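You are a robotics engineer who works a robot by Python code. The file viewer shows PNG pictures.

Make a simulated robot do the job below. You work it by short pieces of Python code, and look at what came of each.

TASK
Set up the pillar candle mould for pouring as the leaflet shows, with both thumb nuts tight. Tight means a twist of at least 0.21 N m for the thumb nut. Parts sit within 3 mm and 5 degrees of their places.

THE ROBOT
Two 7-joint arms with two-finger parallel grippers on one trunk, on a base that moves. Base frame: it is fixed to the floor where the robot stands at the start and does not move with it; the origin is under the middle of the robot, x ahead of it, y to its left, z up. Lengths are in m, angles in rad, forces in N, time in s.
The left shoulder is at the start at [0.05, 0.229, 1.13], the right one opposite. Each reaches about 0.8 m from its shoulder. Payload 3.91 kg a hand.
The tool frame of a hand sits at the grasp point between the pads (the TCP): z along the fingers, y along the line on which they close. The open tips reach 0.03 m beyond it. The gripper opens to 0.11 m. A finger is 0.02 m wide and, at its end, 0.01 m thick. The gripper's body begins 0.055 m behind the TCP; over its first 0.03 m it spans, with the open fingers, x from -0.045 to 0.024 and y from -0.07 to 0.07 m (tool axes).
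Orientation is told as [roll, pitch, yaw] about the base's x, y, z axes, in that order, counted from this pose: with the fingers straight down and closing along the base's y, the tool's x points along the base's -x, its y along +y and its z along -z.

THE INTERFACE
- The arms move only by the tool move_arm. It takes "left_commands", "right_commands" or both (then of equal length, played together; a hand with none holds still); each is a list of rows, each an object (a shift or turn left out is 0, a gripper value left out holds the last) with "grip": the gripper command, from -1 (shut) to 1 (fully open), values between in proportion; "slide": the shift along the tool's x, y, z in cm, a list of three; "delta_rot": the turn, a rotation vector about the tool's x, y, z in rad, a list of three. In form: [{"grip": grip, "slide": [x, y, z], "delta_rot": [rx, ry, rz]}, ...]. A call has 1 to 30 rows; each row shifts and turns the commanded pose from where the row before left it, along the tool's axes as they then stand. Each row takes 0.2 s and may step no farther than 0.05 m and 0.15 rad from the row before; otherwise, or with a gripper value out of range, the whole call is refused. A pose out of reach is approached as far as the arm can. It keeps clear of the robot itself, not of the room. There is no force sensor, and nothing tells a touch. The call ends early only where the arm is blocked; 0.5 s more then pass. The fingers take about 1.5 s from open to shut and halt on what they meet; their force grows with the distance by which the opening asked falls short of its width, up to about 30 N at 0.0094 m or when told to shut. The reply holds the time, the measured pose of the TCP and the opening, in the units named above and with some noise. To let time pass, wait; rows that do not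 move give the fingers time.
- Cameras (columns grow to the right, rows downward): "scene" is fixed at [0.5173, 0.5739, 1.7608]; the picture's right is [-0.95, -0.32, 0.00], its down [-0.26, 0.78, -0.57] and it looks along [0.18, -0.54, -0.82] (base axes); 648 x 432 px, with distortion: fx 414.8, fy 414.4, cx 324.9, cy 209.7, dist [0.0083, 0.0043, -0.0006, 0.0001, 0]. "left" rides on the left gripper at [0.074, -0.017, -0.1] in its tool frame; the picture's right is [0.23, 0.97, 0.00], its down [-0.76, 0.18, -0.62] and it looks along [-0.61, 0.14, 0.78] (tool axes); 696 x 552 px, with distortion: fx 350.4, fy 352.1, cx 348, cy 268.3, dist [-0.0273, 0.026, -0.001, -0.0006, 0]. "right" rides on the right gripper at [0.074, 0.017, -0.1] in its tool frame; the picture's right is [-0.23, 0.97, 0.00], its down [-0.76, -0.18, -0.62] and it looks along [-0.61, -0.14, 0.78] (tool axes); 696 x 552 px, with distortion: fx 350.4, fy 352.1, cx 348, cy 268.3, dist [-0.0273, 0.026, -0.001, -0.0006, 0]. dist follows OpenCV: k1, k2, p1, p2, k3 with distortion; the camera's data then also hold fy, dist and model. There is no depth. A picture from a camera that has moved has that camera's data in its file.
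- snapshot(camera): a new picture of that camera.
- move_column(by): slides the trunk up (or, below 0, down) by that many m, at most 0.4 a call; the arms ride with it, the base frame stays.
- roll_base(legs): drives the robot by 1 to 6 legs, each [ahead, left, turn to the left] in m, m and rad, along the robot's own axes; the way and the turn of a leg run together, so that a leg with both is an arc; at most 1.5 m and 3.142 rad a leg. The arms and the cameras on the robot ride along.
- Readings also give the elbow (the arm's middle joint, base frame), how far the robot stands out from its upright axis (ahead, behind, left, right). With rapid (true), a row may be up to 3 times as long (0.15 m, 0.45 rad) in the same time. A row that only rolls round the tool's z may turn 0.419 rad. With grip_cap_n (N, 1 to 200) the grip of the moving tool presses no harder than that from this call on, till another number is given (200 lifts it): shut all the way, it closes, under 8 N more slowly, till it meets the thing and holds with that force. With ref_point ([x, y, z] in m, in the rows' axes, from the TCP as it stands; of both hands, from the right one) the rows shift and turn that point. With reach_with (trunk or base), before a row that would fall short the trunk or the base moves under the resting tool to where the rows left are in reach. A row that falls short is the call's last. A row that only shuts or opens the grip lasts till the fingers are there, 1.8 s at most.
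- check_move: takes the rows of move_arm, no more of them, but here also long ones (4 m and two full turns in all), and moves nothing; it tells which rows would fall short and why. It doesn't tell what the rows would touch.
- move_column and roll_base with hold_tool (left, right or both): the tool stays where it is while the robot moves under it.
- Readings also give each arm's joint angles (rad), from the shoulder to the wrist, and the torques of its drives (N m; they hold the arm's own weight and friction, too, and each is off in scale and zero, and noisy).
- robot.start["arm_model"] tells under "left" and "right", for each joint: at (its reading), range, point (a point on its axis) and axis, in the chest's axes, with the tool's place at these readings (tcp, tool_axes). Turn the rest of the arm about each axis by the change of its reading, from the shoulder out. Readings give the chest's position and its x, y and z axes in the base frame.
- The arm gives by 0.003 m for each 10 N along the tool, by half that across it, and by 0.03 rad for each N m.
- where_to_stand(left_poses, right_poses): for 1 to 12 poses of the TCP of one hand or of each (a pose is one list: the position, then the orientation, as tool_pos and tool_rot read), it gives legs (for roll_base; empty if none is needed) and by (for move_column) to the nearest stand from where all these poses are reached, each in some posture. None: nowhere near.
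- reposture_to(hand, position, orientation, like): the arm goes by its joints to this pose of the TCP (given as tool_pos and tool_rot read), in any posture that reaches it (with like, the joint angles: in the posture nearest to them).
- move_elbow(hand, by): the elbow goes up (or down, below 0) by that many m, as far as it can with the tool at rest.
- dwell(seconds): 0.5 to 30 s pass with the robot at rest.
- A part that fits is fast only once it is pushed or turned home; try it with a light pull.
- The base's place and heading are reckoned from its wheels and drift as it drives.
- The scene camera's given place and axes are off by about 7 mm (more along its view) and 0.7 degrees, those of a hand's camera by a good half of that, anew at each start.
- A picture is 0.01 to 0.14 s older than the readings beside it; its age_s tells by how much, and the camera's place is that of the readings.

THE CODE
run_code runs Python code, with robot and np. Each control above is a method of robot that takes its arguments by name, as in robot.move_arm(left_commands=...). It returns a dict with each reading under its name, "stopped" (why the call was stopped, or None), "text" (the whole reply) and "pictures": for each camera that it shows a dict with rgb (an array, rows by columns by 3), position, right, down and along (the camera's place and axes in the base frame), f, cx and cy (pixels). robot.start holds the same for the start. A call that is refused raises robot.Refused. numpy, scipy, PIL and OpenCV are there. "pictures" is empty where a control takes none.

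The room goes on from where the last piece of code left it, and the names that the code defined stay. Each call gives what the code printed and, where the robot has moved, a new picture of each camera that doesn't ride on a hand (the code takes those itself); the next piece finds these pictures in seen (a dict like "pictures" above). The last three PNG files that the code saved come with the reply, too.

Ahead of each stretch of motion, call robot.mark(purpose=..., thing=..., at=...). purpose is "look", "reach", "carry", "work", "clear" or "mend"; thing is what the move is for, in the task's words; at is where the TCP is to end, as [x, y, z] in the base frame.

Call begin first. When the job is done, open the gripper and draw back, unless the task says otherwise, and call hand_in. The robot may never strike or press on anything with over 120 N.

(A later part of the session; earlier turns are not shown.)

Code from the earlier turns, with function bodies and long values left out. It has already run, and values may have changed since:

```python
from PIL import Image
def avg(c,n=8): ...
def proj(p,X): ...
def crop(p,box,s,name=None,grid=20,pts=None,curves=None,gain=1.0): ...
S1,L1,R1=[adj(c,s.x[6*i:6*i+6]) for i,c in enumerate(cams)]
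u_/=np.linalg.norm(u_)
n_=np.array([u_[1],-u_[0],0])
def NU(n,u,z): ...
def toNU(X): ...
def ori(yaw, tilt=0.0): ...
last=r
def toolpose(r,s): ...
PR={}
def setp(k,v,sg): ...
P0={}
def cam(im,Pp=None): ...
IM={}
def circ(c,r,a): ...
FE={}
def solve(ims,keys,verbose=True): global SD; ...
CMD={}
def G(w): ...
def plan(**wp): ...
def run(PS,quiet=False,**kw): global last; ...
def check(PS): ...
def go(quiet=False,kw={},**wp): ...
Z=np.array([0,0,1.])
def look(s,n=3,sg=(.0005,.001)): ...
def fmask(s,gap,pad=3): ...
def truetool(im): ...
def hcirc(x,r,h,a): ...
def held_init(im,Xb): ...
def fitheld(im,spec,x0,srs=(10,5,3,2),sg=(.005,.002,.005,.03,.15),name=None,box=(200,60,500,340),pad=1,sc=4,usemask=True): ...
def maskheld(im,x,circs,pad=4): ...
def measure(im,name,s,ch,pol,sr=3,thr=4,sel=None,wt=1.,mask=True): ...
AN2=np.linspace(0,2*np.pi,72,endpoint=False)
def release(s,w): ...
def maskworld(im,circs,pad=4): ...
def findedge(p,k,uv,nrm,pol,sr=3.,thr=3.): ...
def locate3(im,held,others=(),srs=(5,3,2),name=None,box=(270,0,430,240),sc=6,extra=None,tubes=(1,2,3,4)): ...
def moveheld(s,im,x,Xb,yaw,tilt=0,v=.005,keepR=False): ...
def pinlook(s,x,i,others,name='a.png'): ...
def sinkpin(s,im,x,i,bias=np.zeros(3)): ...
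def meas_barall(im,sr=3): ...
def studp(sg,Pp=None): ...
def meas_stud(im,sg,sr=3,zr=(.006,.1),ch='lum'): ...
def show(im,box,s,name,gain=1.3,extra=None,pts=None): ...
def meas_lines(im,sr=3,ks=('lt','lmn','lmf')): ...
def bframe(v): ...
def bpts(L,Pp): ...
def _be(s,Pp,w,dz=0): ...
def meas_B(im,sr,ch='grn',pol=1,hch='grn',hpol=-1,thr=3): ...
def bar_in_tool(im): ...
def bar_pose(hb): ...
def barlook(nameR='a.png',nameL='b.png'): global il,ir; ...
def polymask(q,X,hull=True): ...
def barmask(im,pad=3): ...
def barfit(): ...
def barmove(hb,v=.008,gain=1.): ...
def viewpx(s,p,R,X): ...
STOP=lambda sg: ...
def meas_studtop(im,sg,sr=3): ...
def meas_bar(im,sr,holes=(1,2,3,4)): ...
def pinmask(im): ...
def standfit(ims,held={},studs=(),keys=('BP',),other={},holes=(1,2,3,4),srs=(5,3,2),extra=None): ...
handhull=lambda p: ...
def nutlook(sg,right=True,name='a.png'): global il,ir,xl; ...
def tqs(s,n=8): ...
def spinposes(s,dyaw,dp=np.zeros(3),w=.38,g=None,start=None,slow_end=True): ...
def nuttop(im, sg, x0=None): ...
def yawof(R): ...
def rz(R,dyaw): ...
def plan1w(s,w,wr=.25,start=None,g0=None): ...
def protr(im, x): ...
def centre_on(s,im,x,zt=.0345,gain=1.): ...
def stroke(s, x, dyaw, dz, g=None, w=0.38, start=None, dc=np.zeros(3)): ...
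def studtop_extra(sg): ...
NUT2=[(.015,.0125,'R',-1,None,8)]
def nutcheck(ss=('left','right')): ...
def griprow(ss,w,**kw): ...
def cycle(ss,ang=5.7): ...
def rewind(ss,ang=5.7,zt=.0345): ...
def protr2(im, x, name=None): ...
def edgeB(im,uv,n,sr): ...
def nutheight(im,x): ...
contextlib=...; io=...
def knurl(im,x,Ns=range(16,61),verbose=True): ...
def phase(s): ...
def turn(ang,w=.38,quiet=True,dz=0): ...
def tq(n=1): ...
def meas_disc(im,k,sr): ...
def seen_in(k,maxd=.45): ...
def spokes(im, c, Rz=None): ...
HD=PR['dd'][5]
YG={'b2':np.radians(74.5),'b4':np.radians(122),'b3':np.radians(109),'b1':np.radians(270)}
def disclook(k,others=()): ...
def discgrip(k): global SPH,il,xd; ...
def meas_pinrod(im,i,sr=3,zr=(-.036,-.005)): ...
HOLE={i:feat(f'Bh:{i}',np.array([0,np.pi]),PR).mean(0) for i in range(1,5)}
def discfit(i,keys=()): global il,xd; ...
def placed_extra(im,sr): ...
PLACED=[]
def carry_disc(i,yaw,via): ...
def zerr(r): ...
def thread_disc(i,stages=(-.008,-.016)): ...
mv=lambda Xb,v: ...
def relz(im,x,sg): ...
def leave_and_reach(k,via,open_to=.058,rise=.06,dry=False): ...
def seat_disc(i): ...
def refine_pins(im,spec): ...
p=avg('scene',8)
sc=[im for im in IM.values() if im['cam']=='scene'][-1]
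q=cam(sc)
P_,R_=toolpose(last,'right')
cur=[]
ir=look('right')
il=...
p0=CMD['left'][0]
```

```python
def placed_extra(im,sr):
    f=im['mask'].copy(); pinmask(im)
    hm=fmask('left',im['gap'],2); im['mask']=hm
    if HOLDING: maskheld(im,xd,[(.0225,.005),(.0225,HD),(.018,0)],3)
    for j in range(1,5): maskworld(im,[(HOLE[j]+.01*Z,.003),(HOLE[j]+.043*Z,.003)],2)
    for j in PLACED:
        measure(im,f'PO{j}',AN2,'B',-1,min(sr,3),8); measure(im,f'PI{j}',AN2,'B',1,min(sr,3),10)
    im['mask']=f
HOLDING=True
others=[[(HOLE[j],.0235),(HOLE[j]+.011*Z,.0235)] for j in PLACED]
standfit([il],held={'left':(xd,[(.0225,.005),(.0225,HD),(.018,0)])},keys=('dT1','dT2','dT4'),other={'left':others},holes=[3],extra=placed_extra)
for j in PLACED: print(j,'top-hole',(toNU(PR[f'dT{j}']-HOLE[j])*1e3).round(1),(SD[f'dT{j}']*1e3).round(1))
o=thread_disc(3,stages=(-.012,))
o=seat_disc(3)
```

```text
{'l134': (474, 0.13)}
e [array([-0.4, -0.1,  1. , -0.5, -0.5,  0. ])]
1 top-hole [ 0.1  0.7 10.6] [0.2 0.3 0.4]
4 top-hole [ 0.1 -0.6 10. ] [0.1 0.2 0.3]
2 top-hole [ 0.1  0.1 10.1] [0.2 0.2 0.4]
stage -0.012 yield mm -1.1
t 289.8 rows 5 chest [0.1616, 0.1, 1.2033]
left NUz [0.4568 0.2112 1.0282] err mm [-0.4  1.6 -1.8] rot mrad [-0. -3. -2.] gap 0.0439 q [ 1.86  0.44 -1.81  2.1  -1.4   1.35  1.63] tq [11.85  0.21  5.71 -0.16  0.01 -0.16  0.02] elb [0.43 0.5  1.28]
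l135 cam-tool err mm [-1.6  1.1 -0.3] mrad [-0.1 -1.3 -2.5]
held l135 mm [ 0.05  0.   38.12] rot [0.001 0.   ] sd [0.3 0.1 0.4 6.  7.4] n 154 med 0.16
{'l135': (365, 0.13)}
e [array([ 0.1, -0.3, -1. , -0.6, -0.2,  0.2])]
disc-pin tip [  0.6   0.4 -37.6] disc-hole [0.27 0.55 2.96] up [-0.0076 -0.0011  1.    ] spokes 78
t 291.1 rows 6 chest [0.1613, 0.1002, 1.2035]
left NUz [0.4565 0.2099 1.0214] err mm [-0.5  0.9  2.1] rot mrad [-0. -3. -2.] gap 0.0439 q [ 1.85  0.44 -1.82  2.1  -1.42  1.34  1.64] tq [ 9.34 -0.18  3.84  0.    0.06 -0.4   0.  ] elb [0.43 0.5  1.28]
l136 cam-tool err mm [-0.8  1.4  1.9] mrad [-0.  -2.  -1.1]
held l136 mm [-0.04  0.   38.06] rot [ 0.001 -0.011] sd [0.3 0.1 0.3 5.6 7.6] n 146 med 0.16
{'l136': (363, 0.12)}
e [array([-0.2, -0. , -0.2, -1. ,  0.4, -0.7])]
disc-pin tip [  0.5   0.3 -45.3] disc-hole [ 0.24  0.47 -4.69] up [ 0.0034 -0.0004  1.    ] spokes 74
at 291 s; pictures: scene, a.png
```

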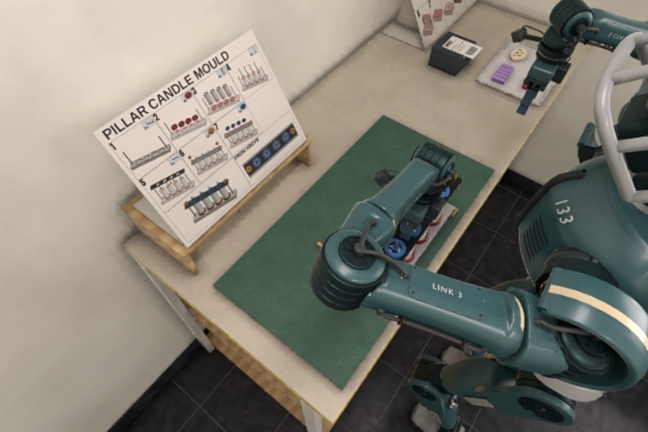

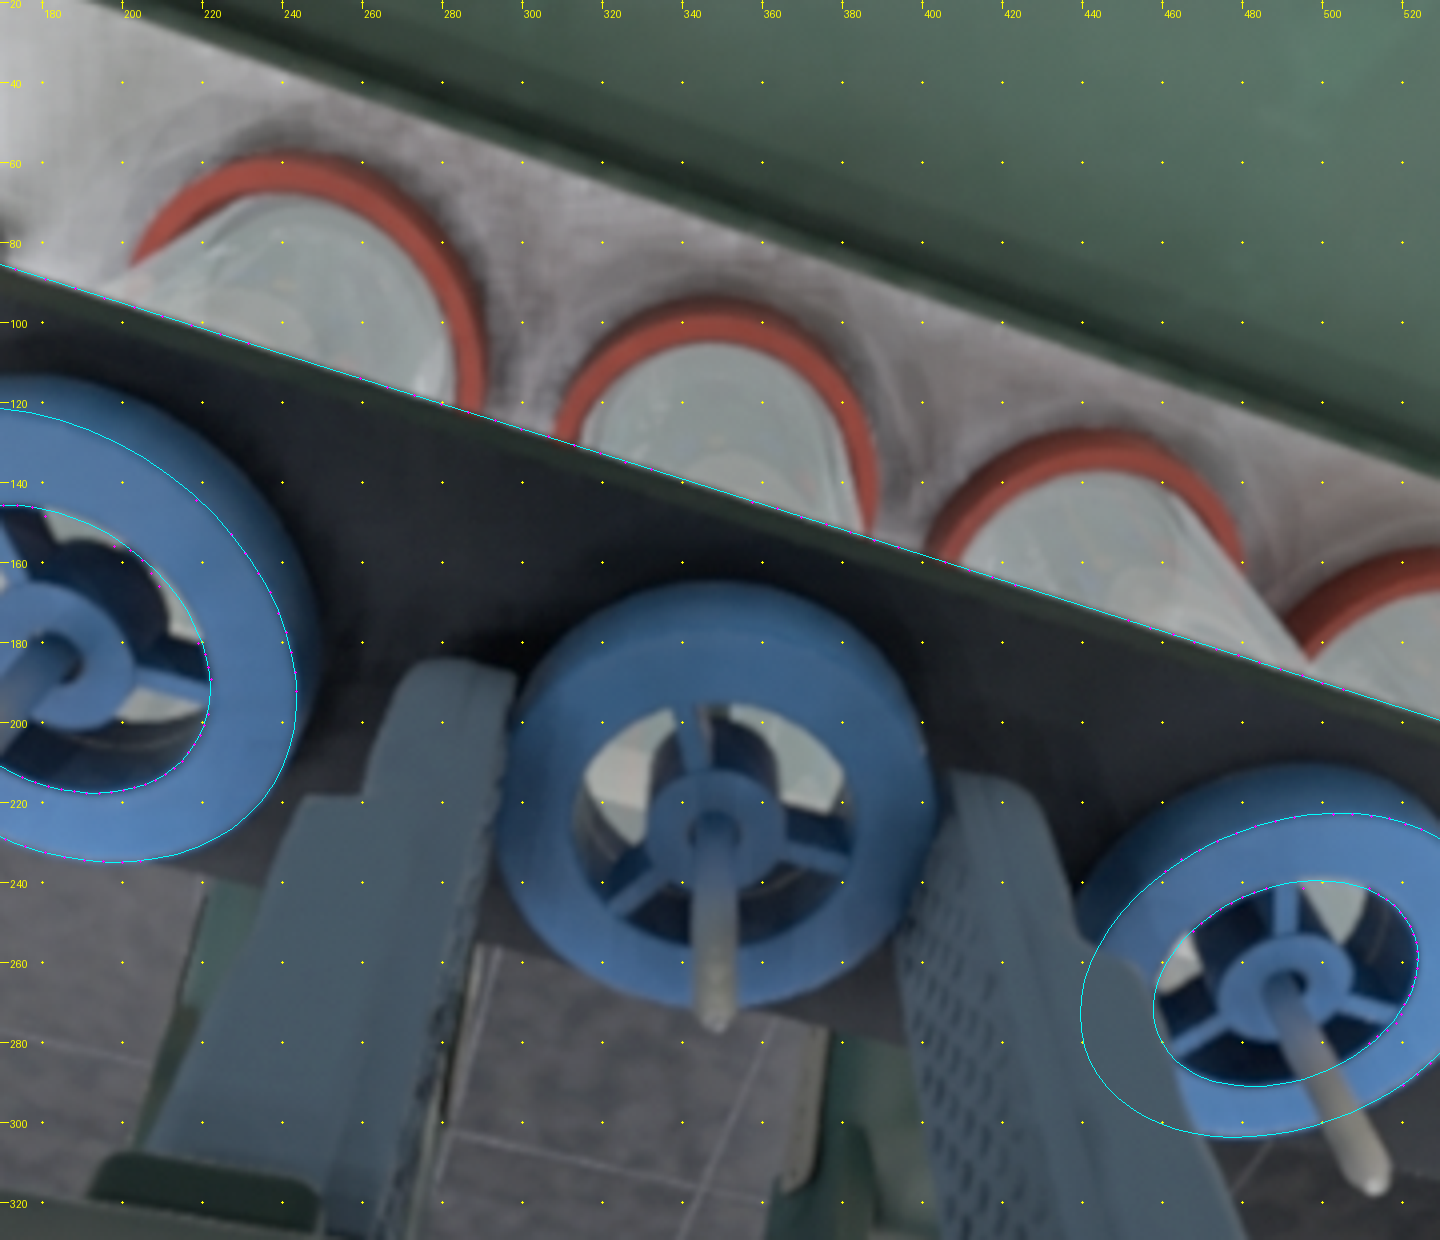

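```python
PLACED.append(3); HOLDING=False
p0=CMD['left'][0]; pend=NU(.40,.53,1.16)
robot.mark(purpose='clear',thing='blue centring disc',at=[float(x) for x in pend])
release('left',.052)
go(left=[dict(p=p0+.065*Z,v=.025,b=.012),dict(p=NU(.47,.235,1.16),g=G(.075))])
il=look('left',n=6)
others=[[(HOLE[j],.0235),(HOLE[j]+.011*Z,.0235)] for j in PLACED]+[[(np.r_[studp(sg)[:2],PR['BP'][2]],.016),(np.r_[studp(sg)[:2],PR['BP'][2]+.015],.016)] for sg in(-1,1)]
for j in range(1,5): P0[f'dT{j}']=HOLE[j]+.0103*Z
standfit([il],keys=('dT1','dT2','dT3','dT4'),other={'left':others},holes=[],extra=placed_extra)
for j in range(1,5): print(j,'top-hole',(toNU(PR[f'dT{j}']-HOLE[j])*1e3).round(1),(SD[f'dT{j}']*1e3).round(1))
crop(il['p'],(60,0,660,300),2.8,'a.png',grid=0,gain=1.3)
```

```text
t 293.6 rows 7 chest [0.1609, 0.1008, 1.1987]
left NUz [0.4686 0.2364 1.158 ] err mm [-1.4  1.4 -2. ] rot mrad [-2. -4. -4.] gap 0.0755 q [ 2.07  0.53 -1.62  1.98 -1.1   1.59  1.46] tq [11.52  0.24  5.6  -1.89  0.03 -0.03 -0.03] elb [0.4  0.53 1.33]
l137 cam-tool err mm [-0.9  1.8 -1.8] mrad [-2.9 -3.6 -2.3]
{'l137': (612, 0.09)}
e [array([-0.8, -0. , -0.3, -0.6, -0.2, -0.7])]
1 top-hole [ 0.2  0.9 10.8] [0.3 0.4 0.7]
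2 top-hole [ 0.4  0.5 10.7] [0.3 0.3 0.7]
3 top-hole [ 0.4  0.6 10.2] [0.2 0.2 0.7]
4 top-hole [ 0.4 -0.6 10.3] [0.2 0.2 0.6]
at 294 s; pictures: scene, a.png
```

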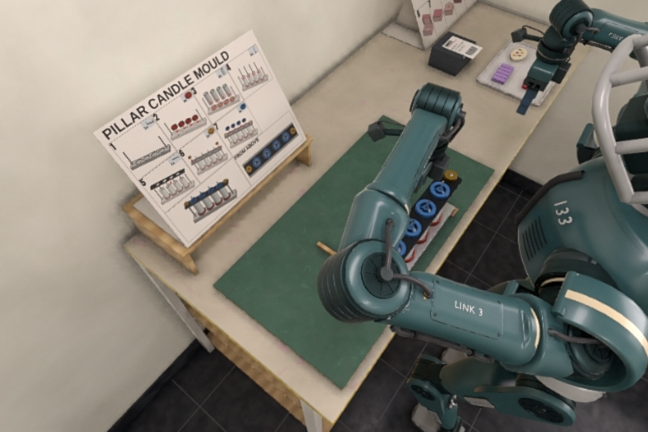

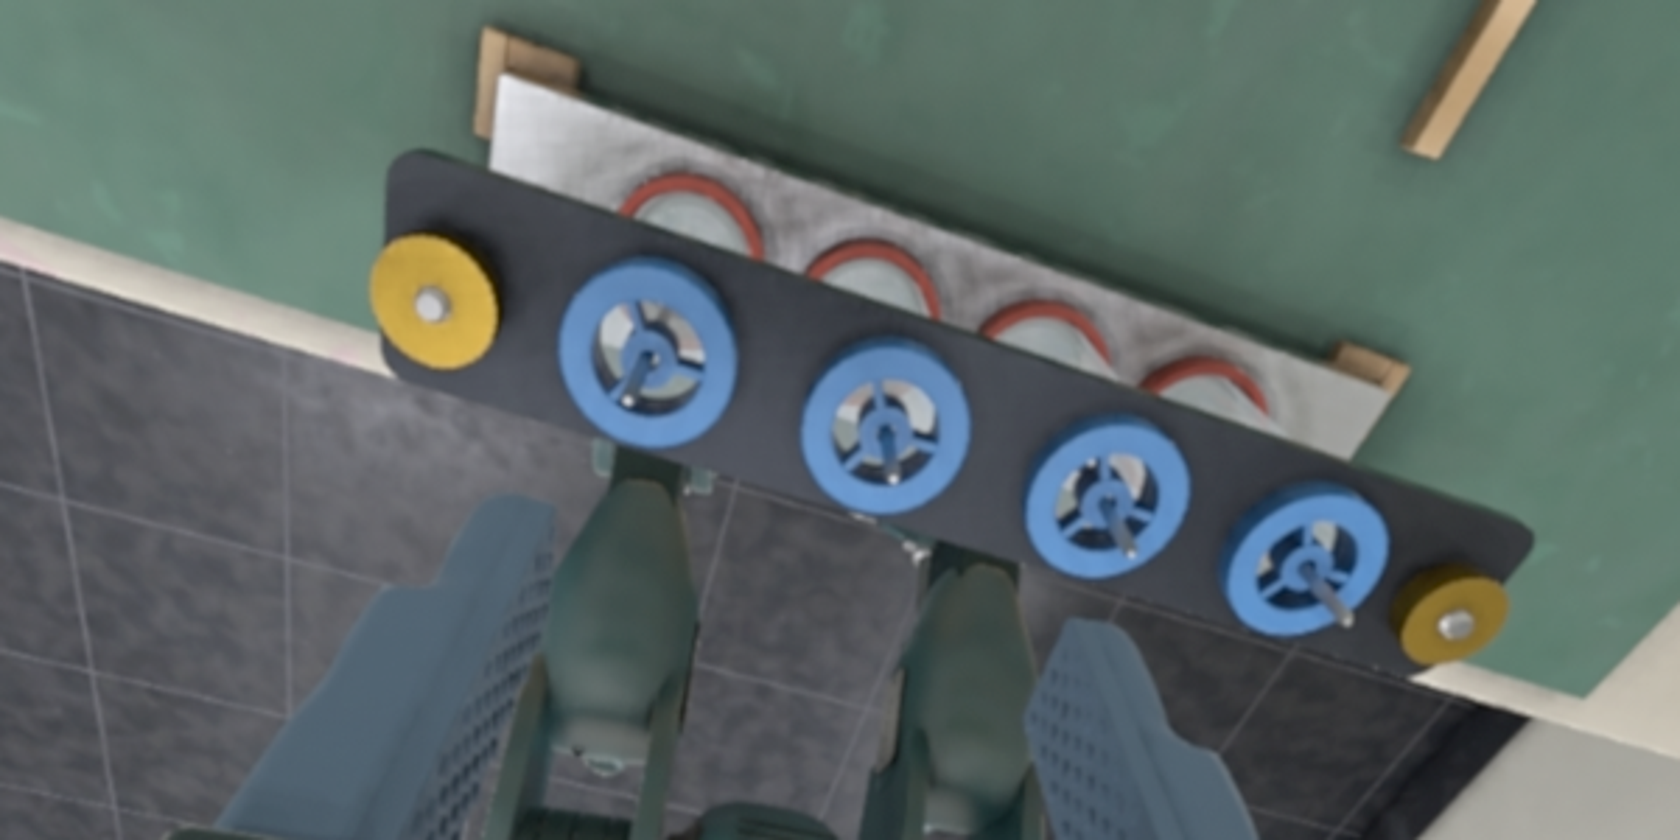

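```python
for sg in(-1,1):
    setp(f'nT{sg}',np.r_[PR[f'sT{sg}'][:2],PR['BP'][2]+.014],[.0003,.0003,.003]); FE[f'NT{sg}']=(lambda s,Pp,sg=sg: circ(Pp[f'nT{sg}'],.015,s))
il['mask']=fmask('left',il['gap'])
for sr in(3,2):
    for sg in(-1,1): measure(il,f'NT{sg}',AN2,'yel',-1,sr,10)
    solve([il['id']],['nT-1','nT1'],verbose=False)
for sg in(-1,1): print('nut',sg,'top over bar mm',round((PR[f'nT{sg}'][2]-PR['BP'][2])*1e3,1),(SD[f'nT{sg}']*1e3).round(1))
PS=plan(left=[dict(p=pend,g=G(.09))]); t=check(PS); assert 'every row' in t
run(PS)
p=avg('scene',8); crop(p,(340,150,490,320),7,'a.png',grid=0,gain=1.4)
I=Image.new('RGB',(1296,432)); I.paste(Image.fromarray(S1['rgb']),(0,0)); I.paste(Image.fromarray(p['rgb']),(648,0)); I.save('b.png')
```

```text
nut -1 top over bar mm 15.2 [0.2 0.2 0.3]
nut 1 top over bar mm 15.0 [0.1 0.2 0.6]
10 rows: every row is in reach
t 296.3 rows 10 chest [0.1619, 0.1002, 1.2008]
left NUz [0.3992 0.531  1.1589] err mm [-0.8  1.  -1.1] rot mrad [-3.  0. -6.] gap 0.0901 q [ 2.09  1.53 -1.55  2.17 -1.23  1.99  0.74] tq [ 5.57 -4.11  4.92 -0.73  0.09 -0.18  0.03] elb [0.18 0.69 1.22]
at 296 s; pictures: scene, a.png, b.png
```

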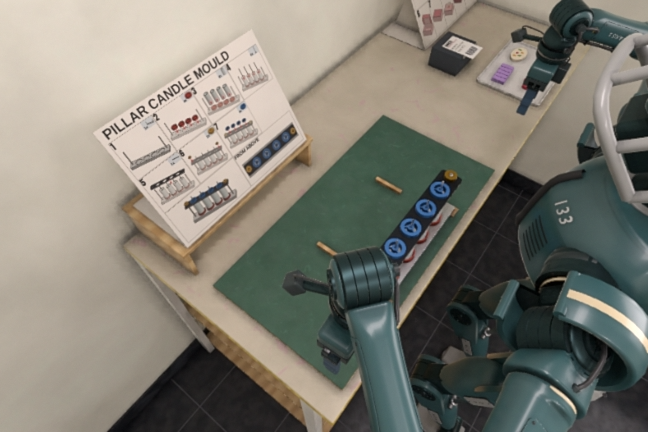

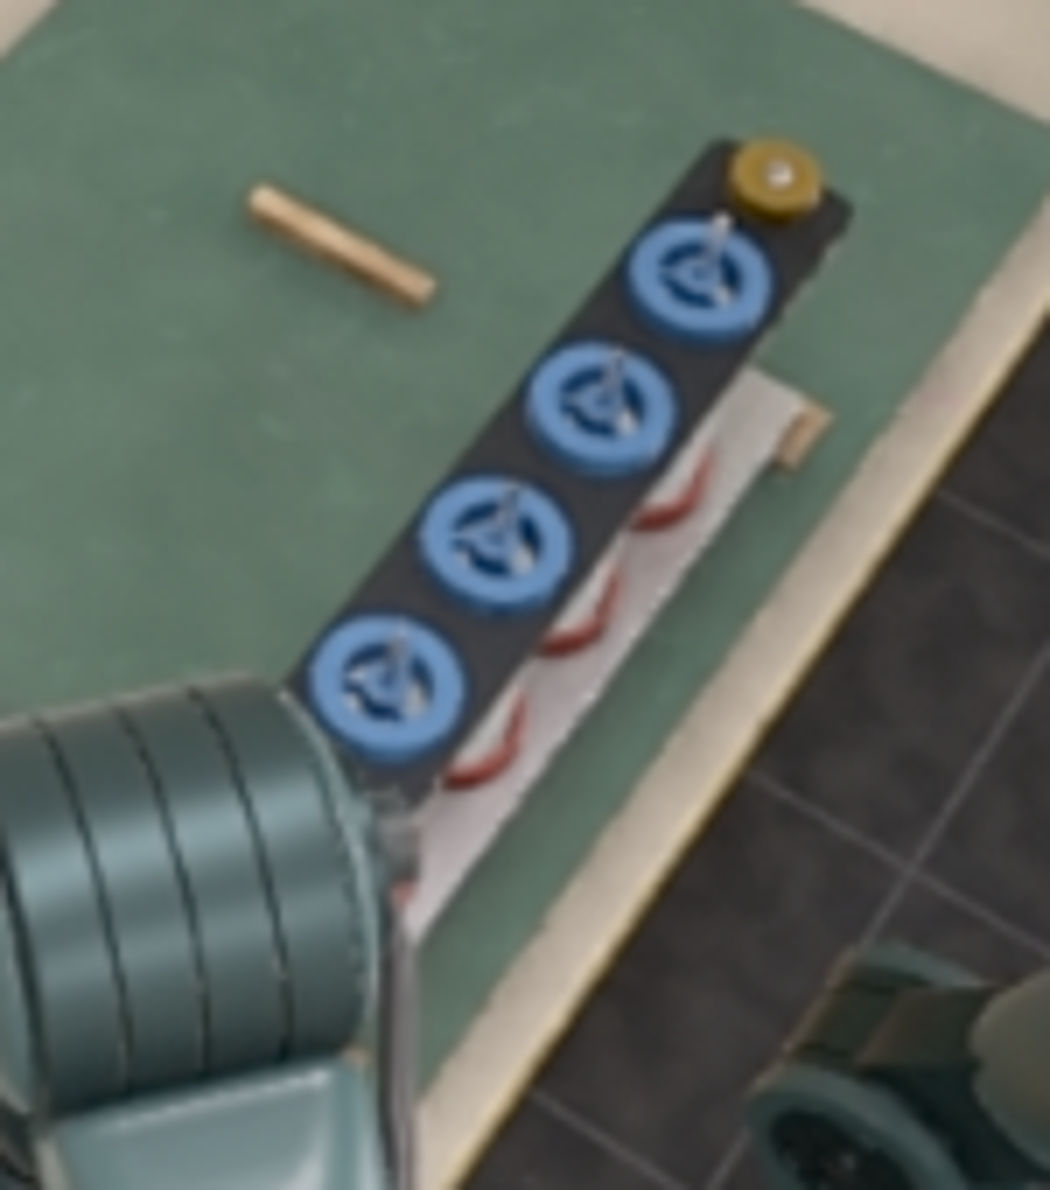

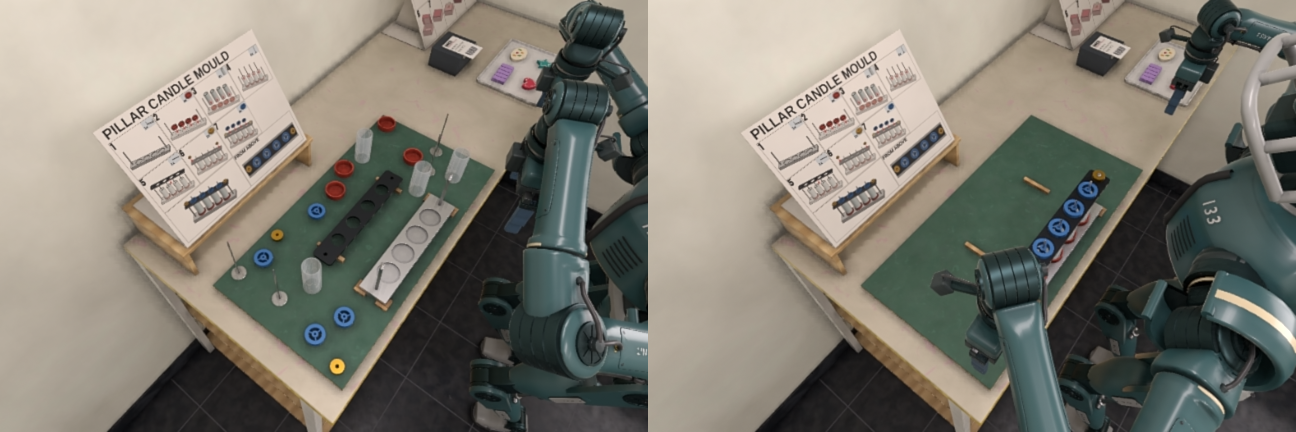

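```python
def worldknurl(i,sg):
    im=IM[i]
    with contextlib.redirect_stdout(io.StringIO()):
        x=fitheld(im,NUT2,held_init(im,np.r_[PR[f'sT{sg}'][:2],PR['BP'][2]+.0142-.0125]),srs=(5,3,2),sg=(.001,.001,.001,.002,.002))
    F=knurl(im,x,[36],False)[36]; Pt,Rt=truetool(im)
    a0=-np.angle(F)/36; d=Rt@(hcirc(np.r_[x[:3],0,0],.015,0,np.array([a0]))[0]-x[:3])
    y,md,n=protr2(im,x)
    print(i,'nut',sg,'rib direction mod 10 deg',round(np.degrees(np.arctan2(d@u_,d@n_))%10,1),'amp',round(abs(F),4),'stud over nut mm',round(y[3]*1e3,1))
for i in('r113','l116','l117','l119','l120','l137'): worldknurl(i,-1)
for i in('l111','l134','l137'):
    try: worldknurl(i,1)
    except Exception as e: print(i,e)
```

```text
r113 nut -1 rib direction mod 10 deg 1.3 amp 0.0233 stud over nut mm -1.6
l116 nut -1 rib direction mod 10 deg 1.6 amp 0.0172 stud over nut mm 3.7
l117 nut -1 rib direction mod 10 deg 1.5 amp 0.022 stud over nut mm 3.8
l119 nut -1 rib direction mod 10 deg 1.5 amp 0.0242 stud over nut mm 3.7
l120 nut -1 rib direction mod 10 deg 1.5 amp 0.0234 stud over nut mm 3.8
l137 nut -1 rib direction mod 10 deg 7.2 amp 0.0061 stud over nut mm -1.9
l111 nut 1 rib direction mod 10 deg 3.7 amp 0.0166 stud over nut mm 3.6
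l134 nut 1 rib direction mod 10 deg 2.9 amp 0.0152 stud over nut mm 3.6
l137 nut 1 rib direction mod 10 deg 3.3 amp 0.0059 stud over nut mm 3.5
at 296 s; pictures: none, as the robot has not moved
```

Request:
hand_in()

```text
Handed in.
```

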